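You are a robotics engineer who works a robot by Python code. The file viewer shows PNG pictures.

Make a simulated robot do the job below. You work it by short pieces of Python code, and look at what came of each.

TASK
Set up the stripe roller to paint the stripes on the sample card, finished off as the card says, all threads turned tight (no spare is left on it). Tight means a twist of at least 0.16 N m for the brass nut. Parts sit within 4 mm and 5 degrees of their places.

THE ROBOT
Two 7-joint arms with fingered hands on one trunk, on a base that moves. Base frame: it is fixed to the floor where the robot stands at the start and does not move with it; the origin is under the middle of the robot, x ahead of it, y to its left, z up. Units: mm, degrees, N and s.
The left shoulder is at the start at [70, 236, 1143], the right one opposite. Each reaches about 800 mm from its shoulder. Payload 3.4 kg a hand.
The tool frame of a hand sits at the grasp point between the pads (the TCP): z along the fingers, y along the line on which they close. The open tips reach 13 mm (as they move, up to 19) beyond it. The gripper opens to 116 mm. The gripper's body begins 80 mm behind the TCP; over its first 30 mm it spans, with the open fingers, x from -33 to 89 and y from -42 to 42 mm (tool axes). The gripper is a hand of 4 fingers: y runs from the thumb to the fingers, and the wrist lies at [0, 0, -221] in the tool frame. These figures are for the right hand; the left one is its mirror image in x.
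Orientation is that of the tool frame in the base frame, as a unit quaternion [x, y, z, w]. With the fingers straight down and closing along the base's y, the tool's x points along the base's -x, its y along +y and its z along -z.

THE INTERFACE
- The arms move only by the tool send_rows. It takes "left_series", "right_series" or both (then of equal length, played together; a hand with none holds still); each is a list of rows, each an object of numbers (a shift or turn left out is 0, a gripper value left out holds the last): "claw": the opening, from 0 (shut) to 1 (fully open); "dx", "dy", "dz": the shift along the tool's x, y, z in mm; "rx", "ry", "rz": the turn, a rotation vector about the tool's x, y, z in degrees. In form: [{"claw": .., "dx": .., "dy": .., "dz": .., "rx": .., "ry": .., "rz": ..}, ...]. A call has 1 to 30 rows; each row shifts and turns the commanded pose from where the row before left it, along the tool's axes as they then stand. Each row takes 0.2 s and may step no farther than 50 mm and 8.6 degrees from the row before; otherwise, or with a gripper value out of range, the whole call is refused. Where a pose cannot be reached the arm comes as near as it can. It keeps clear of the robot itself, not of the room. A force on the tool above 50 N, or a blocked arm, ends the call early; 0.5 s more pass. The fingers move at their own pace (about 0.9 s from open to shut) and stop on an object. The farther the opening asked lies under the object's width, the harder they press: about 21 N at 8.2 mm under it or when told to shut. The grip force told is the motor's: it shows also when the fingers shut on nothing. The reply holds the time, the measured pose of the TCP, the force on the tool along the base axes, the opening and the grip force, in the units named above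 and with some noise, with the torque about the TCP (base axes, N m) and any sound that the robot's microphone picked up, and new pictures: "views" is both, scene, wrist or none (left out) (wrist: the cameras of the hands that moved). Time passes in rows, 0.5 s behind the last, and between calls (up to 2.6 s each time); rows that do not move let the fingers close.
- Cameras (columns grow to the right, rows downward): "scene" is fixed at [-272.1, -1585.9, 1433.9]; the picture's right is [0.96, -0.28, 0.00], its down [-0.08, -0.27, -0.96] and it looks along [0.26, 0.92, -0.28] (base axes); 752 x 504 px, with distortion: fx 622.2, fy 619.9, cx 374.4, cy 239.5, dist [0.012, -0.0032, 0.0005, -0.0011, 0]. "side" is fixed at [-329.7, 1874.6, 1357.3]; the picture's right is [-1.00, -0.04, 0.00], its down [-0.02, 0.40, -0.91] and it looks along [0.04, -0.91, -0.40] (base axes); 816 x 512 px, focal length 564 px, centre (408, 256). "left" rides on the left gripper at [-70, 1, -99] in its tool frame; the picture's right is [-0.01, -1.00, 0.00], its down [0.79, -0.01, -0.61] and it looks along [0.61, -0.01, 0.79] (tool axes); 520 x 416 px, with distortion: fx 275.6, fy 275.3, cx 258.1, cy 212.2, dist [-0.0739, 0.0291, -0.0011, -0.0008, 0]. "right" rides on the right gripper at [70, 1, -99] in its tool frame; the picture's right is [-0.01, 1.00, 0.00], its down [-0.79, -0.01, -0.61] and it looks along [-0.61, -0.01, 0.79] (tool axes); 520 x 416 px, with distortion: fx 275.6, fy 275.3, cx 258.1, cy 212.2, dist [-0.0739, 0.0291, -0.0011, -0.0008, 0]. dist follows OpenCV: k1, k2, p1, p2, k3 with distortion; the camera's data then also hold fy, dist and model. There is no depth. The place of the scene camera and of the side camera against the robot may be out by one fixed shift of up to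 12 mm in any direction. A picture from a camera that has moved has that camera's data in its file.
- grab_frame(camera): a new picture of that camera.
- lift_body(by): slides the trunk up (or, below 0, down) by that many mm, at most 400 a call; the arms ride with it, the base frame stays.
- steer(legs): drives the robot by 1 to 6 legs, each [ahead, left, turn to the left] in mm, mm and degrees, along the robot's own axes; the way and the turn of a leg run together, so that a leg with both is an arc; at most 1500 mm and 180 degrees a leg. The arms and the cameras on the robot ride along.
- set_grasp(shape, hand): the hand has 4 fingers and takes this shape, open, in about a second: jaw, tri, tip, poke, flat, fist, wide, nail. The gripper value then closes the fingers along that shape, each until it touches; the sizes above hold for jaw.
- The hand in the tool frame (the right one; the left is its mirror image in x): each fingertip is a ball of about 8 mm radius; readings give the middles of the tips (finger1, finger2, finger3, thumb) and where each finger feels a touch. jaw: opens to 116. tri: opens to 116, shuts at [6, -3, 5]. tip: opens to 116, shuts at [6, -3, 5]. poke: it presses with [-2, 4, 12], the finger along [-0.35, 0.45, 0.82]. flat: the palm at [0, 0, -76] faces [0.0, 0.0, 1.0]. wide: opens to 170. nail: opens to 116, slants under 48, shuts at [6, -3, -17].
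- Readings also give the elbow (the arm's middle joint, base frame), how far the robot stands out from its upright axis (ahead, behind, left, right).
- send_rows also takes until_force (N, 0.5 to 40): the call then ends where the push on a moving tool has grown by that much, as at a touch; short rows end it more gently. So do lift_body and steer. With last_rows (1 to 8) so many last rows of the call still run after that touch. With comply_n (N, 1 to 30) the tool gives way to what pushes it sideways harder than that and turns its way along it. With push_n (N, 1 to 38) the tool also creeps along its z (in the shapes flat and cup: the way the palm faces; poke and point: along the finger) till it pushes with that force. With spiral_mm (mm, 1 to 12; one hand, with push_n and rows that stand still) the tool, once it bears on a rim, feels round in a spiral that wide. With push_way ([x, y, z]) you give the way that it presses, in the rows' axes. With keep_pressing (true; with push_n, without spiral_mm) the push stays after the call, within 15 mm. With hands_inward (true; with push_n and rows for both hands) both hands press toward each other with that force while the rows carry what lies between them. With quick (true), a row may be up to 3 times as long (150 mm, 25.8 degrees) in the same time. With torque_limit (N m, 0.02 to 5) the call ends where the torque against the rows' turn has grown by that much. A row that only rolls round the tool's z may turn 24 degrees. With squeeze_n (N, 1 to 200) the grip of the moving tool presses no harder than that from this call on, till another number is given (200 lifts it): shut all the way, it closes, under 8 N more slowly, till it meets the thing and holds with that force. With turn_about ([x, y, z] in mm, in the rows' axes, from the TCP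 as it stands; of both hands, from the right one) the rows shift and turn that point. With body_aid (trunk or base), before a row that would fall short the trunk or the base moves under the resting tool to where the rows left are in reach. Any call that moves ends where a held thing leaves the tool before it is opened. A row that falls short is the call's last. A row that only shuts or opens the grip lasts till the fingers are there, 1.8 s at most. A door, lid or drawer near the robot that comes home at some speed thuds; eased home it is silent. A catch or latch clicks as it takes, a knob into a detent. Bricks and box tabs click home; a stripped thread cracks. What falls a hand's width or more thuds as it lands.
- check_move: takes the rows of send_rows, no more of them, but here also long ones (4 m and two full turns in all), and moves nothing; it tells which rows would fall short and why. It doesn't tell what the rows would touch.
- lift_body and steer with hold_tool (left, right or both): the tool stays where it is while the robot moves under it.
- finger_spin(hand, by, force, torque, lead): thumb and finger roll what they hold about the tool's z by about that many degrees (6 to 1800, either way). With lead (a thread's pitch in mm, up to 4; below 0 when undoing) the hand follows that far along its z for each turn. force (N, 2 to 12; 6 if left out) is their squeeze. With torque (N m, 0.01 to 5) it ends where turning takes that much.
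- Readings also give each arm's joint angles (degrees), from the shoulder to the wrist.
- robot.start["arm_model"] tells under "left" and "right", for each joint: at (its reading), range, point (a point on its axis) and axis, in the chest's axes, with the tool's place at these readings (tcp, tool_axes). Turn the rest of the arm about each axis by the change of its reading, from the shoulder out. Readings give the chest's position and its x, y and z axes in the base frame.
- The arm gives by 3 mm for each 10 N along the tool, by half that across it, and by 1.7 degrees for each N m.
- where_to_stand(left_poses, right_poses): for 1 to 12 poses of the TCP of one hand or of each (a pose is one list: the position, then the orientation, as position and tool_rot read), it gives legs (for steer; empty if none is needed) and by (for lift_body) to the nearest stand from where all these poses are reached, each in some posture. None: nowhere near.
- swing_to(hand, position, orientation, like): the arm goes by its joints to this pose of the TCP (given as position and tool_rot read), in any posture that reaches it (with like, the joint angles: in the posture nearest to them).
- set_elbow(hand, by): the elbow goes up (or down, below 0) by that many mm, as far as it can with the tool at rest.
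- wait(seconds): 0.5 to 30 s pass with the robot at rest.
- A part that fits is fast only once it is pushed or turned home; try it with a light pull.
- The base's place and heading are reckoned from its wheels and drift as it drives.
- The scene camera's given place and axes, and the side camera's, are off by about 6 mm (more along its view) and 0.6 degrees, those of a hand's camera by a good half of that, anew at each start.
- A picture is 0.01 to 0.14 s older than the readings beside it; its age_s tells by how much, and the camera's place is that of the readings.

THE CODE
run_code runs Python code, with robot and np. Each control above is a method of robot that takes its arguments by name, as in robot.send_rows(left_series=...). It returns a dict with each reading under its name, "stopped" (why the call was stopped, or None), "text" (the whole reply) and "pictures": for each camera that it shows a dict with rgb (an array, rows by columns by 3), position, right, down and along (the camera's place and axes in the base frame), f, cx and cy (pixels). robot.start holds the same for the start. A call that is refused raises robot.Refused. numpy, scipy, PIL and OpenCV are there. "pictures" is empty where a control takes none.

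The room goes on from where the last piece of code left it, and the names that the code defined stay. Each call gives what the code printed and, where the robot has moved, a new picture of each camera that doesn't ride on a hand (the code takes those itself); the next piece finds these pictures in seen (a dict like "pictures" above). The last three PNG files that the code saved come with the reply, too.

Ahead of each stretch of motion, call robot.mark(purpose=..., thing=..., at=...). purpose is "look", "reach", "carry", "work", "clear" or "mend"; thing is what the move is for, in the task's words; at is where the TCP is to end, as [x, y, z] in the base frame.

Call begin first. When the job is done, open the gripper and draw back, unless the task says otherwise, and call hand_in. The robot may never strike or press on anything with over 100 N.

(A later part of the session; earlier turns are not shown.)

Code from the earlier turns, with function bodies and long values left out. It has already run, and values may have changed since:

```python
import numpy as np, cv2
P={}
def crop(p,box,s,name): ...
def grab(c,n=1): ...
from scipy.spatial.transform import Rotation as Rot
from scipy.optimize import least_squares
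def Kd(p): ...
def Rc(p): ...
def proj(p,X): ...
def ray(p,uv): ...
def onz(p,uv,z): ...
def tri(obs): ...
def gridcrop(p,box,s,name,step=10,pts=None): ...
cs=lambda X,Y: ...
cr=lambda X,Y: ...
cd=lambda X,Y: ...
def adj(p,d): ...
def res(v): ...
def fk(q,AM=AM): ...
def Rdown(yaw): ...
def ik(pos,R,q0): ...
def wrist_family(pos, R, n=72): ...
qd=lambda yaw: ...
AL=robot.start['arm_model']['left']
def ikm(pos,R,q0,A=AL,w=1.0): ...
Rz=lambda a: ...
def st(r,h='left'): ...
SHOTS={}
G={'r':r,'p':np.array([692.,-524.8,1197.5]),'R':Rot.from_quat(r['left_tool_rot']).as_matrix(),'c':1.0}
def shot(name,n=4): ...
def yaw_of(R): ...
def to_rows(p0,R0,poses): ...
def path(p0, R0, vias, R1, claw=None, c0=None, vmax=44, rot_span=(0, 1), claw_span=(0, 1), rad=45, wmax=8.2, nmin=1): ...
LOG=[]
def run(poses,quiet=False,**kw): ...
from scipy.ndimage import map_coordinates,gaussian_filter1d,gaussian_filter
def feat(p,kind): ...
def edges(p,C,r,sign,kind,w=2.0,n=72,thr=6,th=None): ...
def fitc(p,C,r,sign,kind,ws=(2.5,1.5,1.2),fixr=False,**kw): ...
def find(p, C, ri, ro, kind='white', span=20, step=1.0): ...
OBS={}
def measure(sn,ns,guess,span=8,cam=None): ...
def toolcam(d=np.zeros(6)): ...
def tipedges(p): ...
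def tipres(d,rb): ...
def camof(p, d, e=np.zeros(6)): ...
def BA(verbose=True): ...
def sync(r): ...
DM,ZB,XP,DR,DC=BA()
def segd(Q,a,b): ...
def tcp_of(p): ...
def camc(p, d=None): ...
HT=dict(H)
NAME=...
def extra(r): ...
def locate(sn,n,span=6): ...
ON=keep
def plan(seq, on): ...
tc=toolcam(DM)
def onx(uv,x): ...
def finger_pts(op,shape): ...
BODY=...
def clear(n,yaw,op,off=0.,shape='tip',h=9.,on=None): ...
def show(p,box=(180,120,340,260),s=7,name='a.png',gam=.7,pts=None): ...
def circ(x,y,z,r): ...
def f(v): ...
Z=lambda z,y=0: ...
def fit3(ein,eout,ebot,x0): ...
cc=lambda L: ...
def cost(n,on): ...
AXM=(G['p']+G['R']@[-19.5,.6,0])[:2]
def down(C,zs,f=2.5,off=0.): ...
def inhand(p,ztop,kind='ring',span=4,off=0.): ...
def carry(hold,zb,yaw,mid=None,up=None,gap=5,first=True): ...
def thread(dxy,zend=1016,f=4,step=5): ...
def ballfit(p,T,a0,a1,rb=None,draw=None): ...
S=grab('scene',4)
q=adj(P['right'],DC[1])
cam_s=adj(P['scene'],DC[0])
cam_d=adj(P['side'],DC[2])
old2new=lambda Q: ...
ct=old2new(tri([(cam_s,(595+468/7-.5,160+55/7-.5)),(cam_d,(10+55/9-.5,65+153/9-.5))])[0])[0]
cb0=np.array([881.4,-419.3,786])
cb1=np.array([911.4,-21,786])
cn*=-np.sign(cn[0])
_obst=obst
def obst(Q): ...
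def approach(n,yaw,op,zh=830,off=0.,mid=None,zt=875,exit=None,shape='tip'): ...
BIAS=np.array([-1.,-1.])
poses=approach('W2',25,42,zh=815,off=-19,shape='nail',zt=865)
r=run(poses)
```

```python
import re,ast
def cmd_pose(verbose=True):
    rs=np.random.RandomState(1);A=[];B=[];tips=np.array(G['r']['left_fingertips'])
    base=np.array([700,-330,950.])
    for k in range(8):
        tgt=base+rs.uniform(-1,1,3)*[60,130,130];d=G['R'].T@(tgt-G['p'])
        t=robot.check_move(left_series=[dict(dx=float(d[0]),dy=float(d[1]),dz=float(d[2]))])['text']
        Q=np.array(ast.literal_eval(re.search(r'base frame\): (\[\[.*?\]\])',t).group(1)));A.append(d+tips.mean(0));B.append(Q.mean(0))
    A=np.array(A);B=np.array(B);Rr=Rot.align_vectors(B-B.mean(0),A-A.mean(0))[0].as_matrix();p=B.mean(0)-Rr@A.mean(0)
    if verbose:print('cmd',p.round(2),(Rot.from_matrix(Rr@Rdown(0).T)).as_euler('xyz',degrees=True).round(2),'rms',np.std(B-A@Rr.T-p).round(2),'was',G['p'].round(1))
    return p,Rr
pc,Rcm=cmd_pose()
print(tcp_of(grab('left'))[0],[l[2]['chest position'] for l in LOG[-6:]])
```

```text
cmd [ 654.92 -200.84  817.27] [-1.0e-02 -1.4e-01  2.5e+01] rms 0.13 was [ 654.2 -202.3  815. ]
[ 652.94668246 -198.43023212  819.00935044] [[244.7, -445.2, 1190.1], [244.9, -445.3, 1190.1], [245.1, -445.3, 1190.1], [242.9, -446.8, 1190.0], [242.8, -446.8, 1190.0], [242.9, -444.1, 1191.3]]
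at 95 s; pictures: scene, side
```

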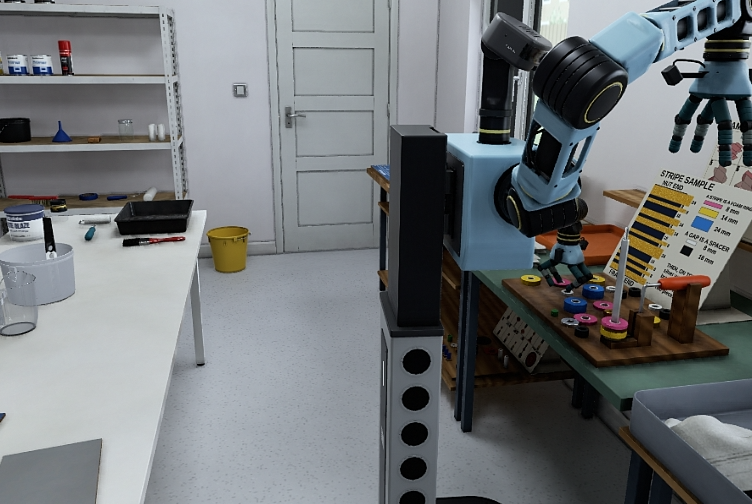

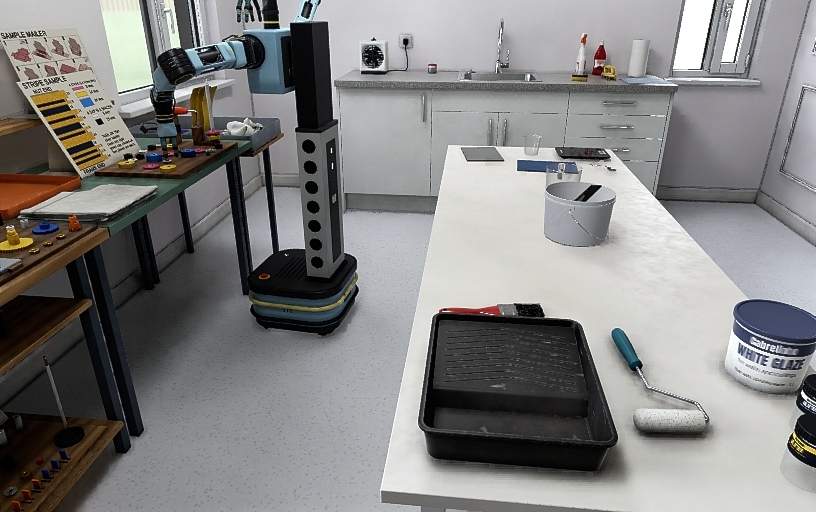

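```python
def resync():
    G['p'],G['R']=cmd_pose()
G['p'],G['R']=pc,Rcm
def locate(sn,n,span=6,pic=True):
    p=shot(sn);c=camc(p);dz=G['r']['left_position'][2]-G['p'][2];C=np.array([*XP[n][:2],799.7+HT[n]-dz]);rt=None
    if n[0] in 'YPB':
        C=find(c,C,8,10.5,span=span);a=fitc(c,C,8.4,1,'white',ws=(2,1.5,1.2));b=fitc(c,C,11.2,-1,'white',ws=(2,1.5,1.2));rt=11.27
    elif n[0]=='W':
        C=find(c,C,8.5,15,span=span);a=fitc(c,C,8.4,1,'white');b=fitc(c,C,15.6,-1,'white');rt=15.6
    elif n[0]=='K':
        C=find(c,C,8.5,15,'K',span=span);a=fitc(c,C,8.4,1,'K',thr=3);b=a
    elif n=='washer':
        C=find(c,C,8.5,20,span=span);a=fitc(c,C,8.5,1,'white');b=fitc(c,C,20.4,-1,'white')
    elif n=='nut':
        C=find(c,C,5,13,'Y',span=span);a=fitc(c,C,4.9,1,'Y');b=a
    C=(a['C']+b['C'])/2
    if rt:C=c['position']+(C-c['position'])*(1+.6*(rt/b['r']-1))
    print(n,'seen',C.round(1),round(a['r'],2),a['n'],round(b['r'],2),b['n'],'shift',(C-XP[n])[:2].round(1),'in tool',(G['R'].T@(C-G['p'])).round(1))
    if pic:gridcrop(c,(60,20,460,340),2,'a.png',step=20,pts=np.vstack([a['e'][::3],proj(c,[XP[m] for m in ON])]))
    return C,min(a['n'],b['n'])
def down(C,zs,f=2.5,off=0.):
    Rn=Rdown(yaw_of(G['R']))
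    T=np.array(C[:2])-(Rn@[off,-.3,0])[:2];p0=G['p'].copy()
    poses=[(np.array([*(p0[:2]+(T-p0[:2])*min(1,(i+1)/2)),z]),Rn,None) for i,z in enumerate(zs)]
    r=run(poses,until_force=f)
    if r['stopped']: resync()
    return r
C,k=locate('w2','W2',pic=False)
r=down(C,(812,807,802,798,795,793,791,789.5,788,786.5),f=3,off=-19);extra(r)
assert r['stopped'] and r['left_position'][2]<797
p=shot('w2a');print(inhand(p,-14.5,'W',off=-19))
r=run([(G['p'],G['R'],0.)]*4,squeeze_n=18,push_n=4);extra(r);print(r.get('left_mean force'))
p=shot('w2b');print(inhand(p,-16.5,'W',off=-19));show(p,(160,110,360,290),6)
```

```text
W2 seen [ 672.8 -194.2  806.4] 8.4 68 15.66 70 shift [ 0.5 -0.9] in tool [-19.   -1.5  10.9]
t 96.9 stop stopped in row 8 (left hand): the force on the tool changed by as much as was asked; the commanded pose now lies on the row's line, as far along as the tool got pos [ 654.9 -201.7  795.9] rpy [-0.1 -0.1 25. ] F [0.0, -0.4, -0.5] T [0.01, 0.02, -0.02] open 41.0 grip 0.0
   err [-0.6  0.2  9.4] elbow [490.8, 8.9, 1164.3] q [82.0, 74.4, -114.9, 117.9, -108.8, 62.6, -6.3]
cmd [ 655.41 -201.75  794.71] [ 0.04  0.08 24.91] rms 0.2 was [ 655.5 -201.9  786.5]
    ['left_fingertips: [[-18.5, 26.6, -14.9], [19.1, 26.9, -14.8], [18.7, -27.3, -14.4], [-18.9, -26.0, -14.9]]']
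[[-20.14, 0.78, -14.5, 8.18, 72], [-19.95, 0.79, -14.5, 15.35, 70]]
t 100.2 stop None pos [ 653.8 -202.4  794.5] rpy [ 0.1 -0.  25.1] F [0.2, -0.3, 4.5] T [0.07, -0.03, 0.01] open 15.4 grip 18.3
   err [-1.6 -0.6 -0.2] elbow [493.5, 9.4, 1160.2] q [81.9, 74.0, -114.8, 117.6, -108.8, 62.8, -6.1]
    ['left_fingertips: [[-18.9, 17.9, -20.1], [20.0, 5.3, -19.8], [18.9, -4.4, -18.6], [-18.3, -18.5, -19.1]]', 'left_touch: [[-18.9, 15.3, -11.9], -, -, [-17.1, -16.7, -12.3]]']
[0.12, 0.36, 6.79]
[[-20.6, -0.52, -16.5, 8.02, 71], [-20.3, -0.51, -16.5, 15.06, 48]]
at 100 s; pictures: scene, side, a.png
```

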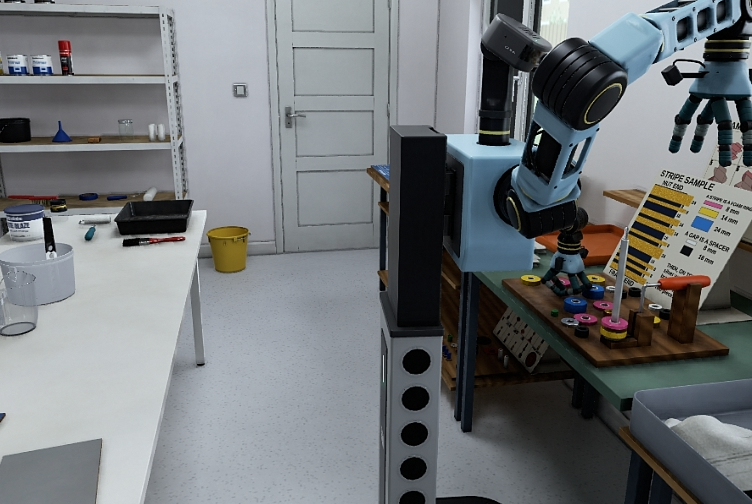

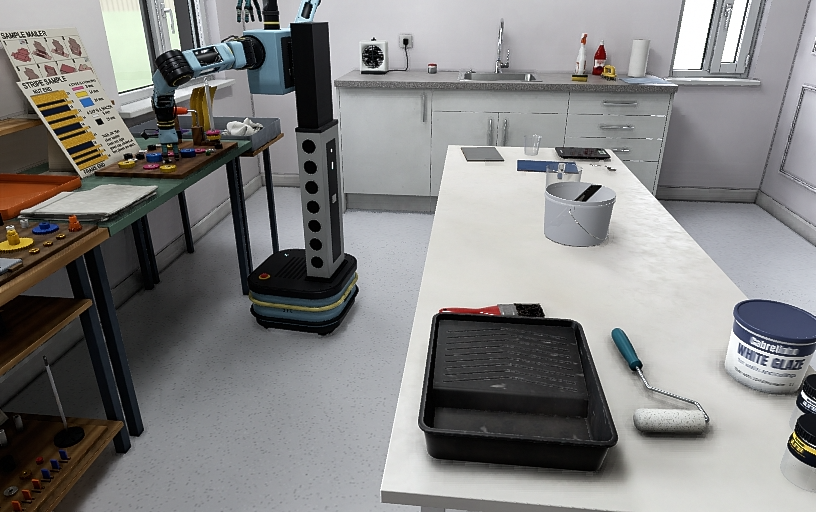

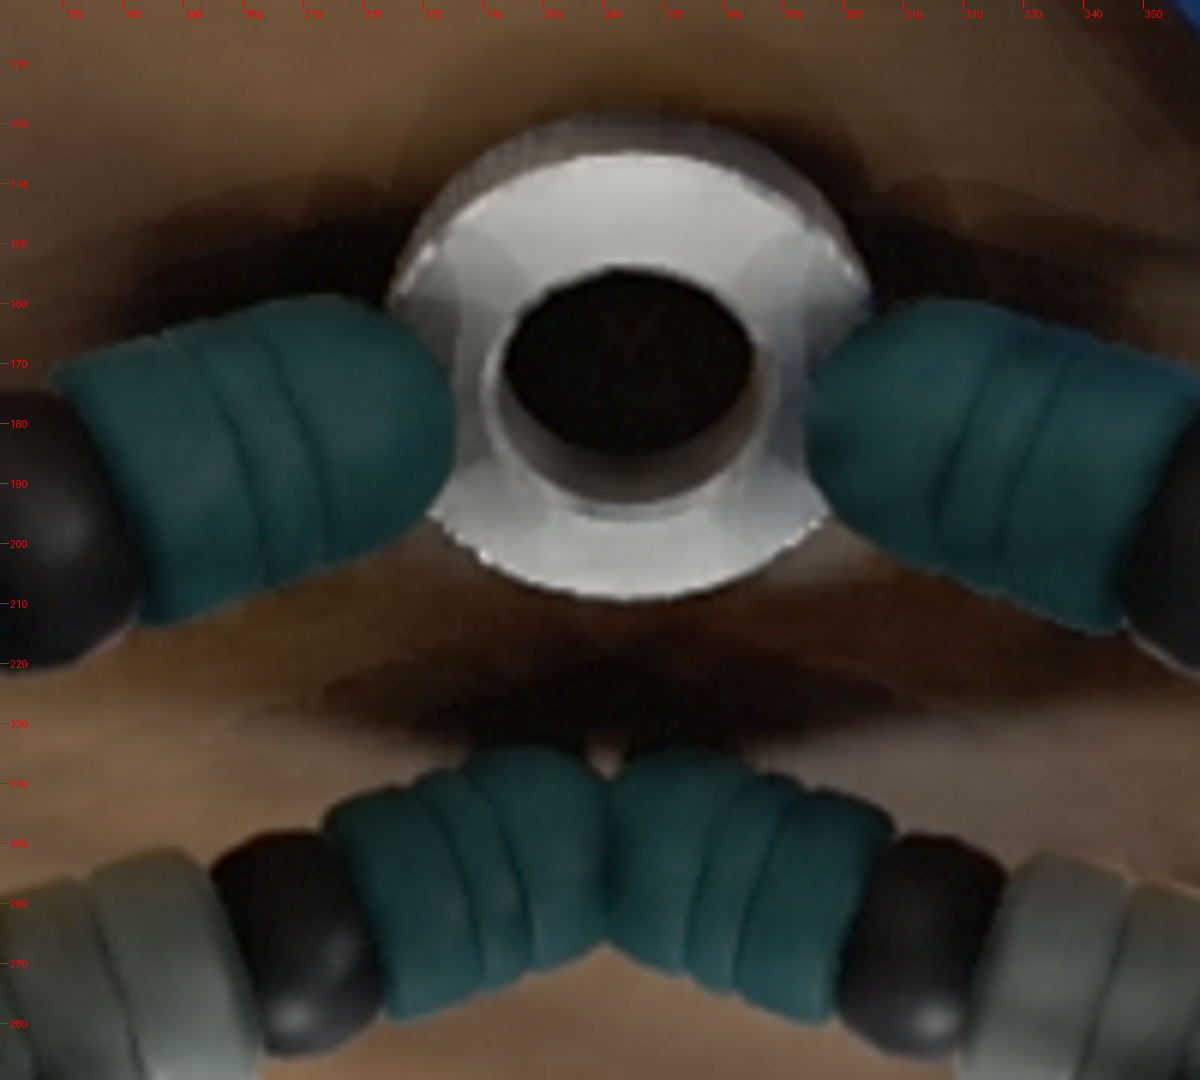

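```python
resync()
robot.mark(purpose='carry',thing='white spacer',at=[*map(float,AXM),1020])
p0=G['p'].copy()
r=run([(p0+[0,0,5],G['R'],None),(p0+[0,0,10],G['R'],None)]);extra(r)
p=shot('w2c');print(inhand(p,-13.5,'W',off=-19));show(p,(160,110,360,290),6,'b.png')
if not r['stopped']:
    r=run([(p0+[0,0,14],G['R'],None),(p0+[0,0,18],G['R'],None)]);extra(r)
    p=shot('w2d');print(inhand(p,-13.5,'W',off=-19));show(p,(160,110,360,290),6)
print(inhand(SHOTS['w2b'],-13.5,'W',off=-19))
```

```text
cmd [ 655.18 -202.53  792.56] [ 0.03  0.04 24.95] rms 0.19 was [ 655.4 -201.8  794.7]
t 101.1 stop None pos [ 654.8 -201.2  803. ] rpy [ 0.1 -0.  25.1] F [0.1, -0.5, -0.2] T [0.01, 0.0, 0.0] open 14.3 grip 17.9
   err [-0.4  1.3  0.4] elbow [490.4, 12.3, 1165.8] q [82.6, 74.8, -114.1, 118.5, -108.0, 64.1, -6.6]
    ['left_fingertips: [[-19.9, 17.7, -17.7], [20.0, 5.3, -19.8], [18.9, -4.4, -18.6], [-19.1, -17.0, -18.7]]', 'left_touch: [[-19.0, 16.6, -10.0], -, -, [-15.2, -16.1, -11.0]]']
[[-19.31, -0.08, -13.5, 8.24, 72], [-19.07, -0.13, -13.5, 15.52, 47]]
t 101.9 stop None pos [ 654.5 -202.3  811.1] rpy [ 0.   0.1 25.1] F [0.5, -0.9, 0.3] T [0.03, -0.01, 0.01] open 14.3 grip 18.1
   err [-0.7  0.2  0.5] elbow [485.2, 16.0, 1167.9] q [83.4, 75.6, -113.3, 119.5, -107.3, 65.5, -6.8]
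    ['left_fingertips: [[-19.9, 17.7, -17.7], [20.0, 5.3, -19.8], [18.9, -4.4, -18.6], [-19.1, -17.0, -18.7]]', 'left_touch: [[-18.9, 16.4, -9.8], -, -, [-16.0, -16.1, -11.5]]']
[[-19.39, -0.13, -13.5, 8.28, 68], [-19.14, -0.18, -13.5, 15.53, 45]]
[[-18.86, -0.62, -13.5, 8.3, 71], [-18.56, -0.61, -13.5, 15.59, 48]]
at 102 s; pictures: scene, side, b.png, a.png
```

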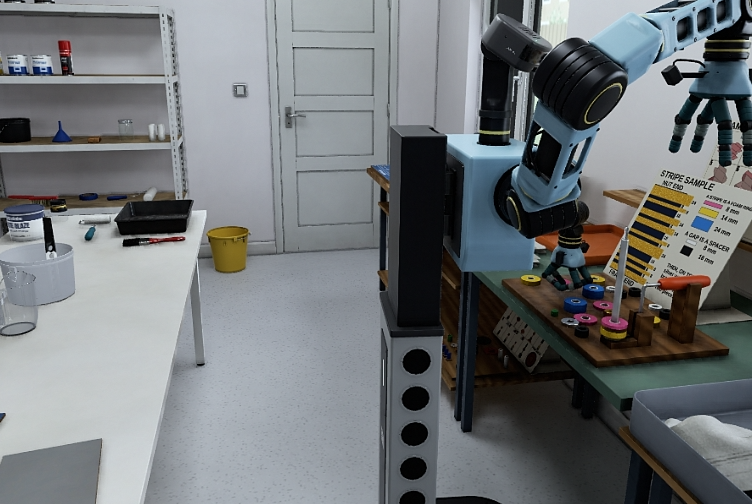

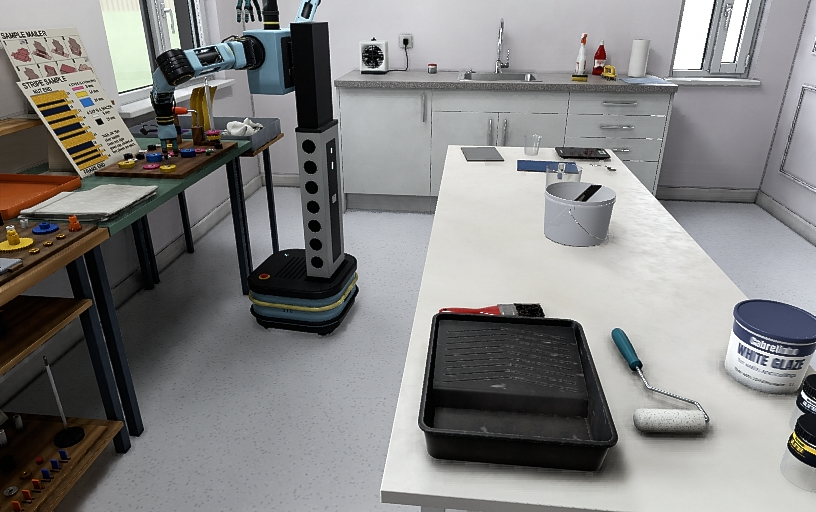

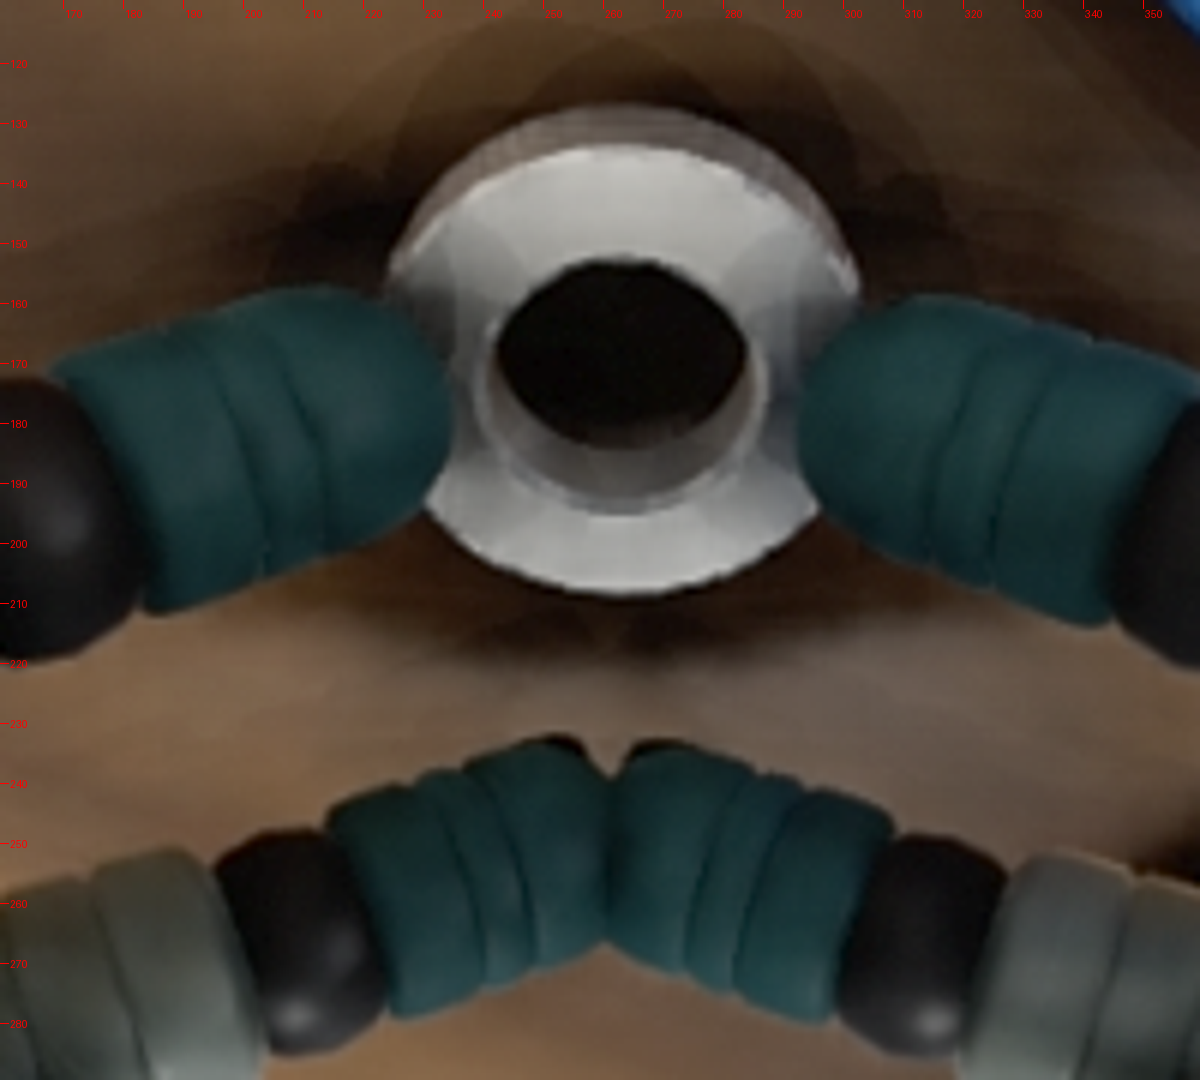

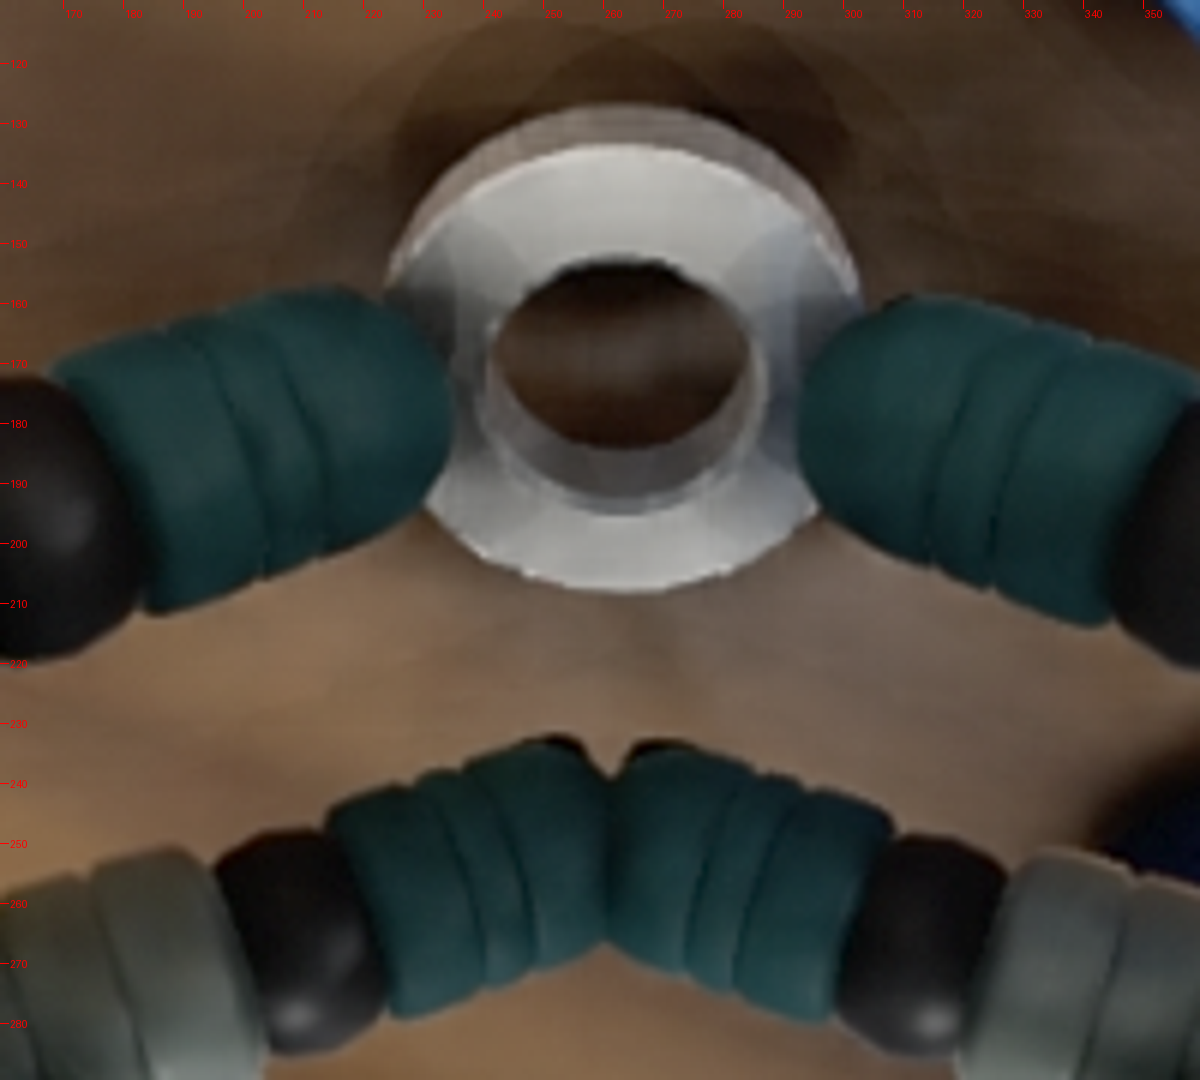

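```python
AXM=np.array([596.3,-496.8]);hold=(-19.0,-.15)
poses,T=carry(hold,-5,25,first=False,up=870)
r=run(poses);extra(r)
p=shot('w2e');print(inhand(p,-13,'W',off=-19),tcp_of(p)[0])
show(p,(200,100,320,220),9,pts=circ(*hold,r['left_position'][2]-1077.5,3))
```

```text
(20, 'axle') 12
t 103.4 stop stopped in row 6 (left hand): the held thing left the tool; the commanded pose is now the measured one pos [ 638.1 -271.4  948.4] rpy [-0.  -0.1 25.1] F [0.9, 0.9, -0.5] T [-0.09, 0.03, 0.0] open 0.3 grip 5.0
   err [  59.1  233.3 -129.1] elbow [507.4, 4.5, 1197.8] q [97.0, 71.7, -101.1, 131.9, -91.7, 85.1, 5.2]
    ['left_fingertips: [[-18.6, 6.3, -18.3], [19.3, 5.5, -16.0], [19.0, -5.6, -16.0], [-19.9, -8.2, -16.4]]']
[[-19.14, 0.53, -13.0, 7.55, 18], [-18.76, 0.25, -13.0, 14.85, 16]] [ 638.45135423 -270.02126556  947.7898583 ]
at 103 s; pictures: scene, side, a.png
```

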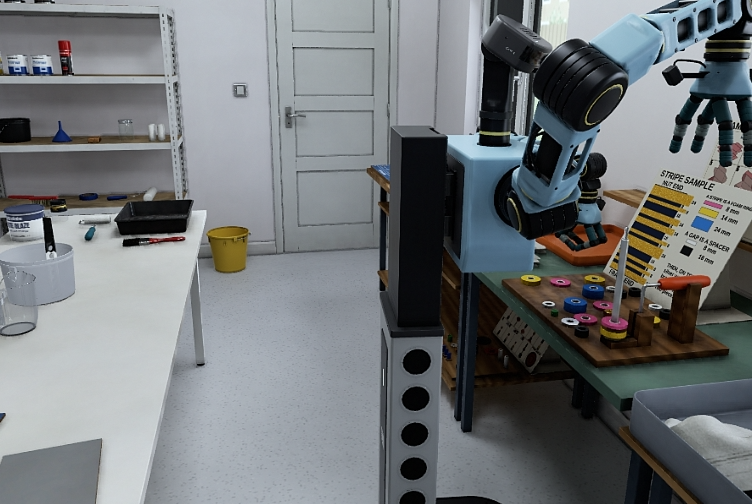

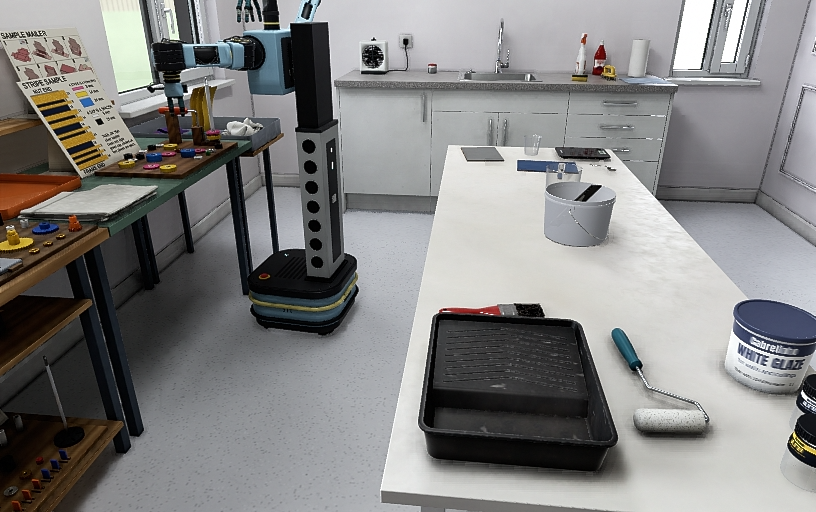

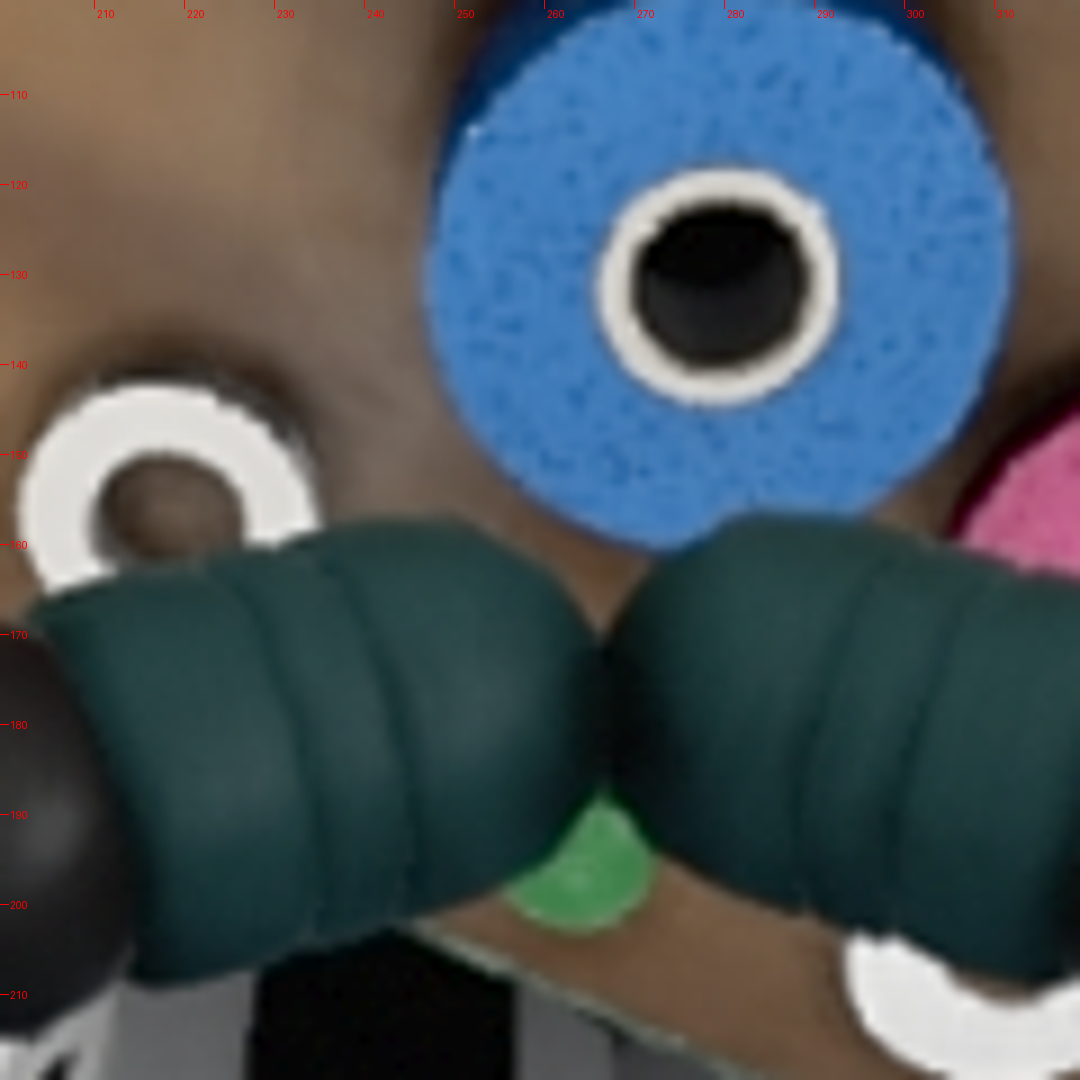

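```python
def chest(r):
    return np.array(r['chest position']),np.array(r['chest axes'])
def jac(q):
    p,M,_=fk(q,AL);J=np.zeros((6,7))
    for i in range(7):
        dq=np.zeros(7);dq[i]=1e-3;p2,M2,_=fk(q+dq,AL);J[:3,i]=(p2-p)/1e-3;J[3:,i]=Rot.from_matrix(M2@M.T).as_rotvec()/1e-3*300
    return J,p,M
def qtraj(r0,poses,sub=4,qend=None):
    c,Ac=chest(r0);Rb=Rz(-10);q=np.array(r0['left_joint angles'],float);p0,M0,_=fk(q,AL)
    off=p0-Rb.T@(np.array(r0['left_position'])-c)
    Ps=[np.array(r0['left_position'])]+[x[0] for x in poses];Rs=[Rot.from_quat(r0['left_tool_rot']).as_matrix()]+[x[1] for x in poses]
    t=np.arange(len(Ps))*.2;tt=np.arange(0,t[-1]+.6,.2/sub)
    Pp=np.stack([np.interp(tt-.2,t,np.array(Ps)[:,k]) for k in range(3)],1);Yw=np.interp(tt-.2,t,[yaw_of(R) for R in Rs])
    Pp=gaussian_filter1d(Pp,sub*.5,axis=0,mode='nearest');Yw=gaussian_filter1d(Yw,sub*.5,mode='nearest');Q=[]
    for k,(P_,y) in enumerate(zip(Pp,Yw)):
        for it in range(3):
            J,p,M=jac(q);e=np.r_[Rb.T@(P_-c)+off-p,Rot.from_matrix(Rb.T@Rdown(y)@M.T).as_rotvec()*300];Ji=np.linalg.pinv(J);q=q+Ji@e
            if qend is not None and it==0:q=q+(np.eye(7)-Ji@J)@(np.array(qend)-q)/max(1,len(tt)-k)
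        Q.append(q.copy())
    return np.array(Q),.2/sub,Yw
def drift(r0,poses,qend=None):
    Q,dt,Yw=qtraj(r0,poses,qend=qend);Qd=np.gradient(Q,dt,axis=0);out=[]
    for q,qd,y in zip(Q,Qd,Yw):
        e=.02;a=(fk(q+qd*e,AL)[0]+fk(q-qd*e,AL)[0]-2*fk(q,AL)[0])/e**2;out.append(-Rdown(y).T@(Rz(-10)@a)*dt)
    return np.cumsum(out,0),Q
def fromlog(i,hold,zb,yaw,**kw):
    p0=LOG[i][0];T=AXM-(Rdown(yaw)@[hold[0],hold[1],0])[:2];zh=1077.5+zb;d=p0[:2]-T;pre=T+d/np.linalg.norm(d)*105
    return path(p0,LOG[i][1],[[p0[0],p0[1],kw.get('up',885)]]+kw.get('mid',[])+[[*pre,zh+24],[*T,zh+20],[*T,zh+5]],Rdown(yaw),rot_span=(.08,.85),rad=55,vmax=46)
ix={l[2]['clock']:i for i,l in enumerate(LOG)}
for nm,t0,t1,a,kw in[('yellow',19.1,22.9,((0,0),13.5,45),{}),('white1',49.4,52.6,((-19.8,0),-8.5,10),dict(mid=[[615,-320,900]],up=840)),('pink1',72.9,None,((-20,1),13.5,45),dict(mid=[[615,-290,930]],up=869)),('pink4',84.4,87.3,((0,0),13.5,30),{}),('white2',101.9,None,((-19,0),-5,25),dict(up=870))]:
    i=ix[t0];ps=fromlog(i,*a,**kw);D,Q=drift(LOG[i][2],ps,LOG[ix[t1]][2]['left_joint angles'] if t1 else None)
    print(nm,'sum of -Jdot*qdot dt (mm/s) in tool axes, each 0.4 s');print(D[::8].round(0).T)
```

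```text
yellow sum of -Jdot*qdot dt (mm/s) in tool axes, each 0.4 s
[[   0.   -7.  -50. -106. -161. -205. -212.]
 [  -0.   -4.  -37.  -77. -117. -145. -152.]
 [  -0.   -1.   -3.    4.   12.   -9.  -14.]]
white1 sum of -Jdot*qdot dt (mm/s) in tool axes, each 0.4 s
[[  -0.   -8.  -41. -106. -179. -253. -285. -286.]
 [  -0.    5.   54.   69.   57.   60.   62.   62.]
 [  -0.    2.   37.   46.   40.   35.   19.   18.]]
pink1 sum of -Jdot*qdot dt (mm/s) in tool axes, each 0.4 s
[[  -0.   -3.  -20.  -57.  -94. -149. -196. -202.]
 [  -0.   -8.  -68. -130. -196. -252. -286. -292.]
 [  -0.   -1.    5.   15.   17.   20.   -0.   -6.]]
pink4 sum of -Jdot*qdot dt (mm/s) in tool axes, each 0.4 s
[[  -0.   -5.  -37.  -67.  -94. -110. -115. -116.]
 [  -0.   -1.  -26.  -69. -109. -154. -183. -184.]
 [  -0.   -1.  -11.  -29.  -47.  -70.  -80.  -79.]]
white2 sum of -Jdot*qdot dt (mm/s) in tool axes, each 0.4 s
[[  -0.   -5.  -32.  -71. -135. -209. -244. -245.]
 [  -0.   -7.  -71. -146. -197. -231. -248. -248.]
 [  -0.   -1.  -11.  -21.  -24.  -37.  -52.  -53.]]
at 103 s; pictures: none, as the robot has not moved
```

```python
resync()
robot.mark(purpose='mend',thing='white spacer',at=[638,-271,948])
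r=robot.set_grasp(shape='jaw',hand='left');G['r']=r;G['c']=1;st(r)
p=shot('drop2');c=camc(p)
g=dict(XP);g['W2']=onz(c,(217.5,157),808)[0];m=measure('drop2',['W2','B1','P1','washer'],g,span=5,cam=c)
for k in [k for k in OBS if k[0]=='drop2']:OBS.pop(k)
print({n:(m[n]-XP[n]).round(1) for n in m})
gridcrop(c,(0,0,520,300),3,'a.png',step=20,pts=proj(c,[XP[m] for m in ON]))
XP['W2'][:2]=m['W2'][:2]-(m['B1']-XP['B1'])[:2];print(XP['W2'])
for off in(-19,19):print(off,[(y,clear('W2',y,38,off,h=9)[0][0]) for y in range(-60,151,15)])
```

```text
cmd [ 638.29 -270.94  945.67] [-0.13 -0.38 25.1 ] rms 0.12 was [ 579.  -504.7 1077.5]
t 104.3 stop None pos [ 638.2 -270.9  944.1] rpy [ 0.1 -0.2 25.1] F [0.7, 0.4, 0.0] T [-0.03, 0.01, -0.02] open 111.6 grip 0.1
drop2 W2 [ 576.1 -258.5  808. ] 8.63 66 [ 575.9 -258.4  808. ] 15.77 71
drop2 B1 [ 629.9 -295.5  824.3] 8.62 71 [ 629.6 -295.5  824.3] 11.5 72
drop2 P1 [ 614.6 -363.6  808.3] 8.67 69 [ 614.5 -363.8  808.3] 11.45 69
drop2 washer [ 567.4 -371.   808.8] 8.74 67 [ 567.1 -371.2  808.8] 20.7 71
{'W2': array([-96.4, -65.1,  -0.3]), 'B1': array([-1.5, -0.8,  0. ]), 'P1': array([-1.9, -0.7,  0. ]), 'washer': array([-1.7, -0.6,  0. ])}
[ 577.47812982 -257.64429221  808.3309259 ]
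-19 [(-60, 22.6), (-45, 17.6), (-30, 12.8), (-15, 11.5), (0, 14.3), (15, 3.0), (30, -5.6), (45, -2.9), (60, -3.1), (75, -3.0), (90, -12.3), (105, -18.2), (120, -15.4), (135, -10.2), (150, -9.2)]
19 [(-60, -15.4), (-45, -10.2), (-30, -9.2), (-15, -12.3), (0, -18.4), (15, -15.8), (30, -7.2), (45, -2.3), (60, -3.1), (75, 0.1), (90, 6.4), (105, 14.3), (120, 22.6), (135, 17.6), (150, 12.8)]
at 104 s; pictures: scene, side, a.png
```

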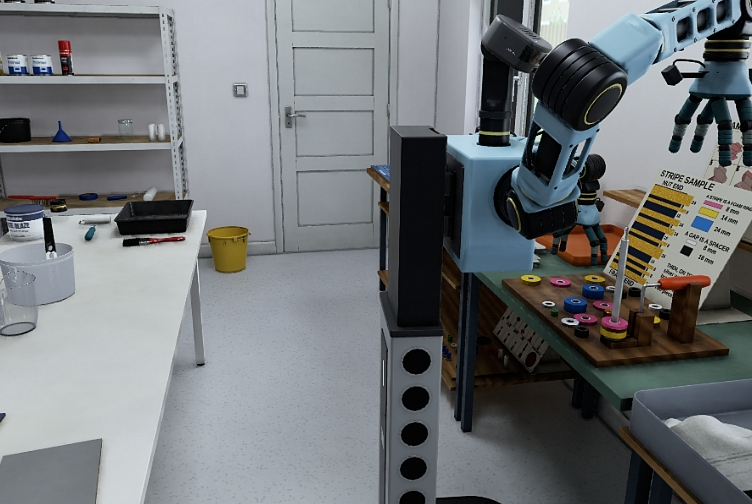

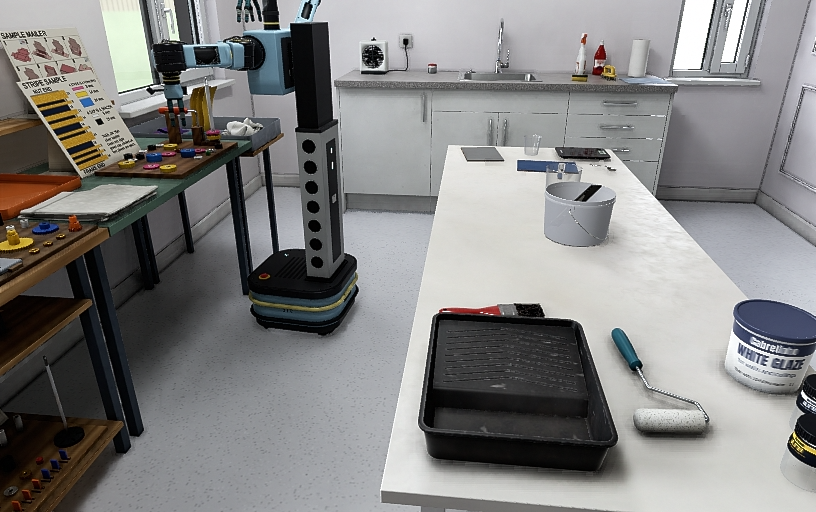

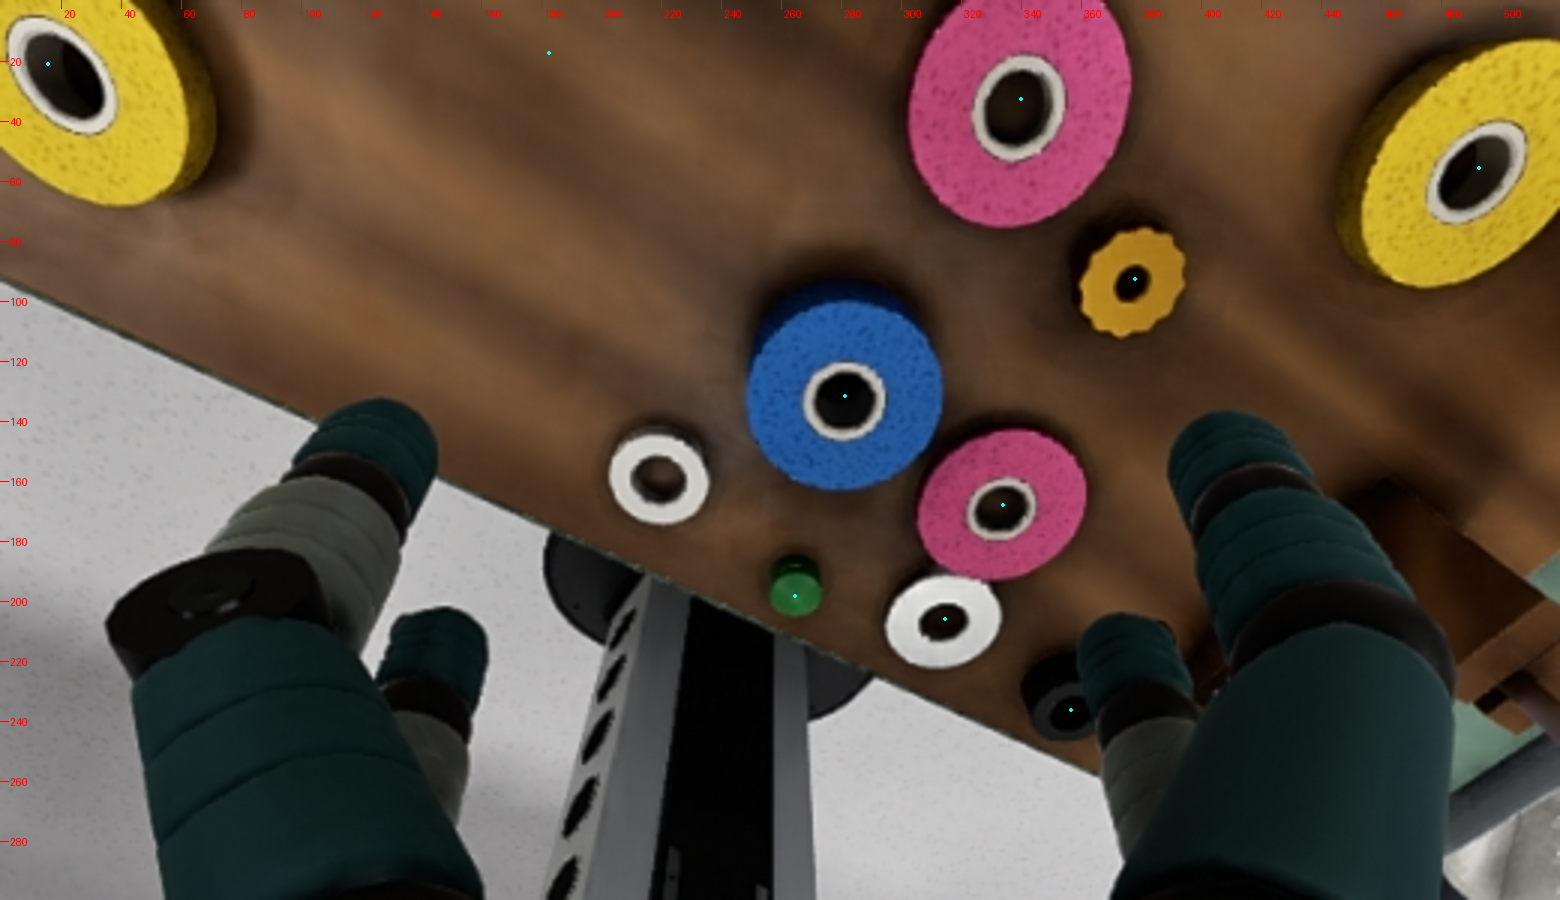

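```python
R1=Rdown(-3);T=XP['W2'][:2]+[-1.3,-.8]-(R1@[-19,0,0])[:2]
robot.mark(purpose='reach',thing='white spacer',at=[*map(float,T),813])
poses=path(G['p'],G['R'],[[*(T+[8,0]),862],[*T,828]],R1,claw=38/116,c0=1,claw_span=(0,.5),rot_span=(0,.8),rad=25,vmax=34)
t=robot.check_move(left_series=to_rows(G['p'],G['R'],poses))['text'];assert t.startswith('every'),t
r=run(poses);extra(r)
C,k=locate('w2f','W2')
```

```text
t 106.4 stop None pos [ 556.5 -256.3  828.8] rpy [-0.1 -0.  -3. ] F [-0.5, -0.4, -0.7] T [0.03, 0.0, 0.04] open 37.0 grip 0.2
   err [-0.7  1.1  0.8] elbow [480.4, 17.3, 1160.0] q [79.7, 77.2, -114.0, 141.1, -119.2, 71.2, -13.6]
    ['left_fingertips: [[-19.3, 27.0, 4.8], [18.8, 27.0, 3.9], [19.5, -25.5, 5.1], [-19.4, -26.6, 4.4]]']
W2 seen [ 576.3 -259.7  807.4] 8.37 72 15.7 72 shift [-1.2 -2.1] in tool [-19.2  -1.3  20.6]
at 106 s; pictures: scene, side, a.png
```

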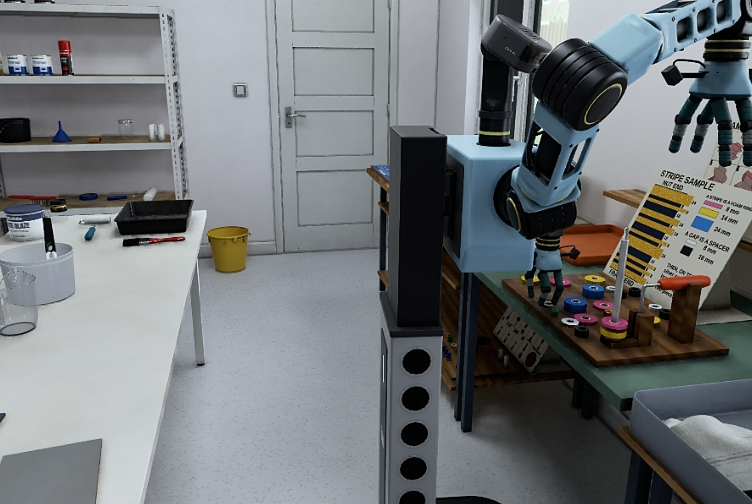

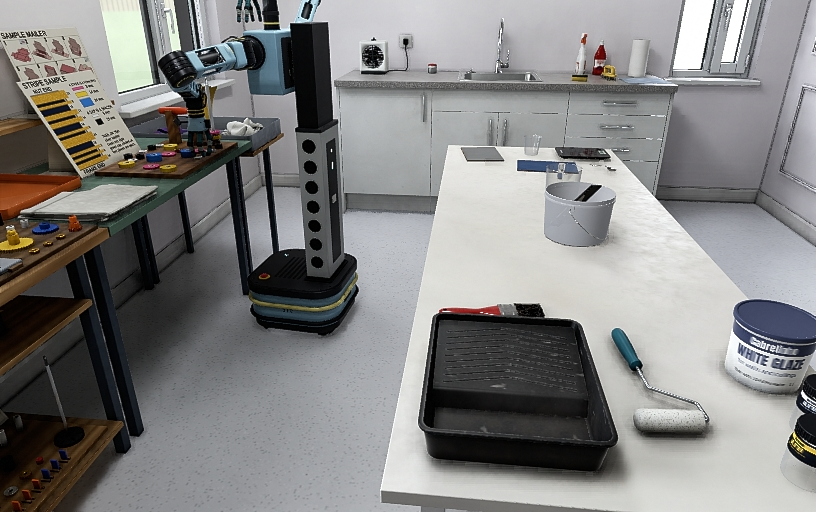

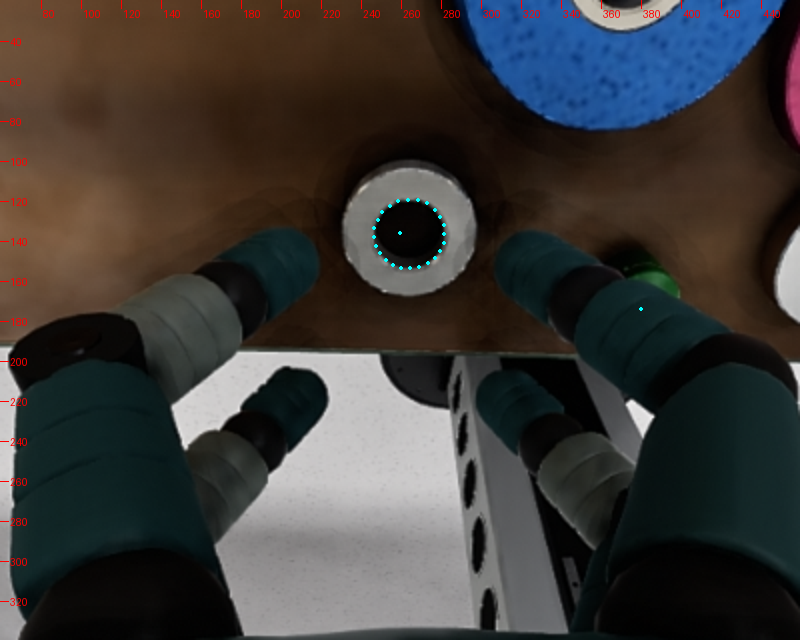

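```python
def down(C,zs,f=2.5,off=0.,tilt=0.):
    Rn=Rdown(yaw_of(G['R']))@Rot.from_euler('y',tilt,degrees=True).as_matrix()
    T=np.array(C[:2])-(Rn@[off,-.2,5])[:2];p0=G['p'].copy()
    poses=[(np.array([*(p0[:2]+(T-p0[:2])*min(1,(i+1)/2)),z]),Rn,None) for i,z in enumerate(zs)]
    r=run(poses,until_force=f)
    if r['stopped']: resync()
    return r
def still(cs):return [(G['p'],G['R'],c if c is None else c/116) for c in cs]
r=down(C,(823,819,816,814,812.5,811,809.5,808),f=3,off=-19,tilt=1);extra(r)
assert r['stopped'] and r['left_position'][2]<817
r=run(still([None,None,None,22,22,22,22]),squeeze_n=5,push_n=4);extra(r);print(r.get('left_mean force'))
p=shot('w2g');print(inhand(p,6,'W',off=-19));show(p,(170,90,350,250),6)
```

```text
t 108.2 stop stopped in row 7 (left hand): the force on the tool changed by as much as was asked; the commanded pose now lies on the row's line, as far along as the tool got pos [ 557.7 -258.2  814.2] rpy [ 0.2  1.2 -3.1] F [-0.3, 0.7, 2.0] T [-0.05, -0.04, -0.02] open 37.6 grip 0.0
   err [0.3 0.3 6.2] elbow [491.3, 11.7, 1154.4] q [77.9, 74.5, -114.5, 138.4, -119.7, 70.0, -13.0]
cmd [ 557.27 -258.73  813.45] [-0.08  0.95 -2.91] rms 0.17 was [ 557.4 -258.5  808. ]
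    ['left_fingertips: [[-19.3, 27.0, 4.8], [18.8, 27.0, 3.9], [19.3, -27.0, 5.1], [-19.4, -26.6, 4.4]]', 'left_touch: [[-22.7, 29.2, 14.0], -, -, [-22.9, -28.8, 14.0]]']
t 110.0 stop None pos [ 557.8 -257.7  813.9] rpy [ 0.1  1.  -3. ] F [-0.1, -0.9, 4.2] T [0.08, -0.08, -0.01] open 24.9 grip 4.8
   err [0.5 1.  0.5] elbow [491.3, 11.7, 1154.4] q [77.8, 74.5, -114.5, 138.3, -119.7, 69.9, -13.1]
    ['left_fingertips: [[-18.4, 20.7, 3.5], [18.9, 10.5, 2.7], [19.1, -11.4, 1.8], [-19.7, -21.1, 4.3]]', 'left_touch: [[-20.1, 16.4, 8.2], -, -, [-19.2, -16.2, 5.6]]']
[-0.03, -0.42, 3.14]
[[-19.34, -0.57, 6.0, 8.34, 72], [-19.19, -0.62, 6.0, 15.64, 56]]
at 110 s; pictures: scene, side, a.png
```

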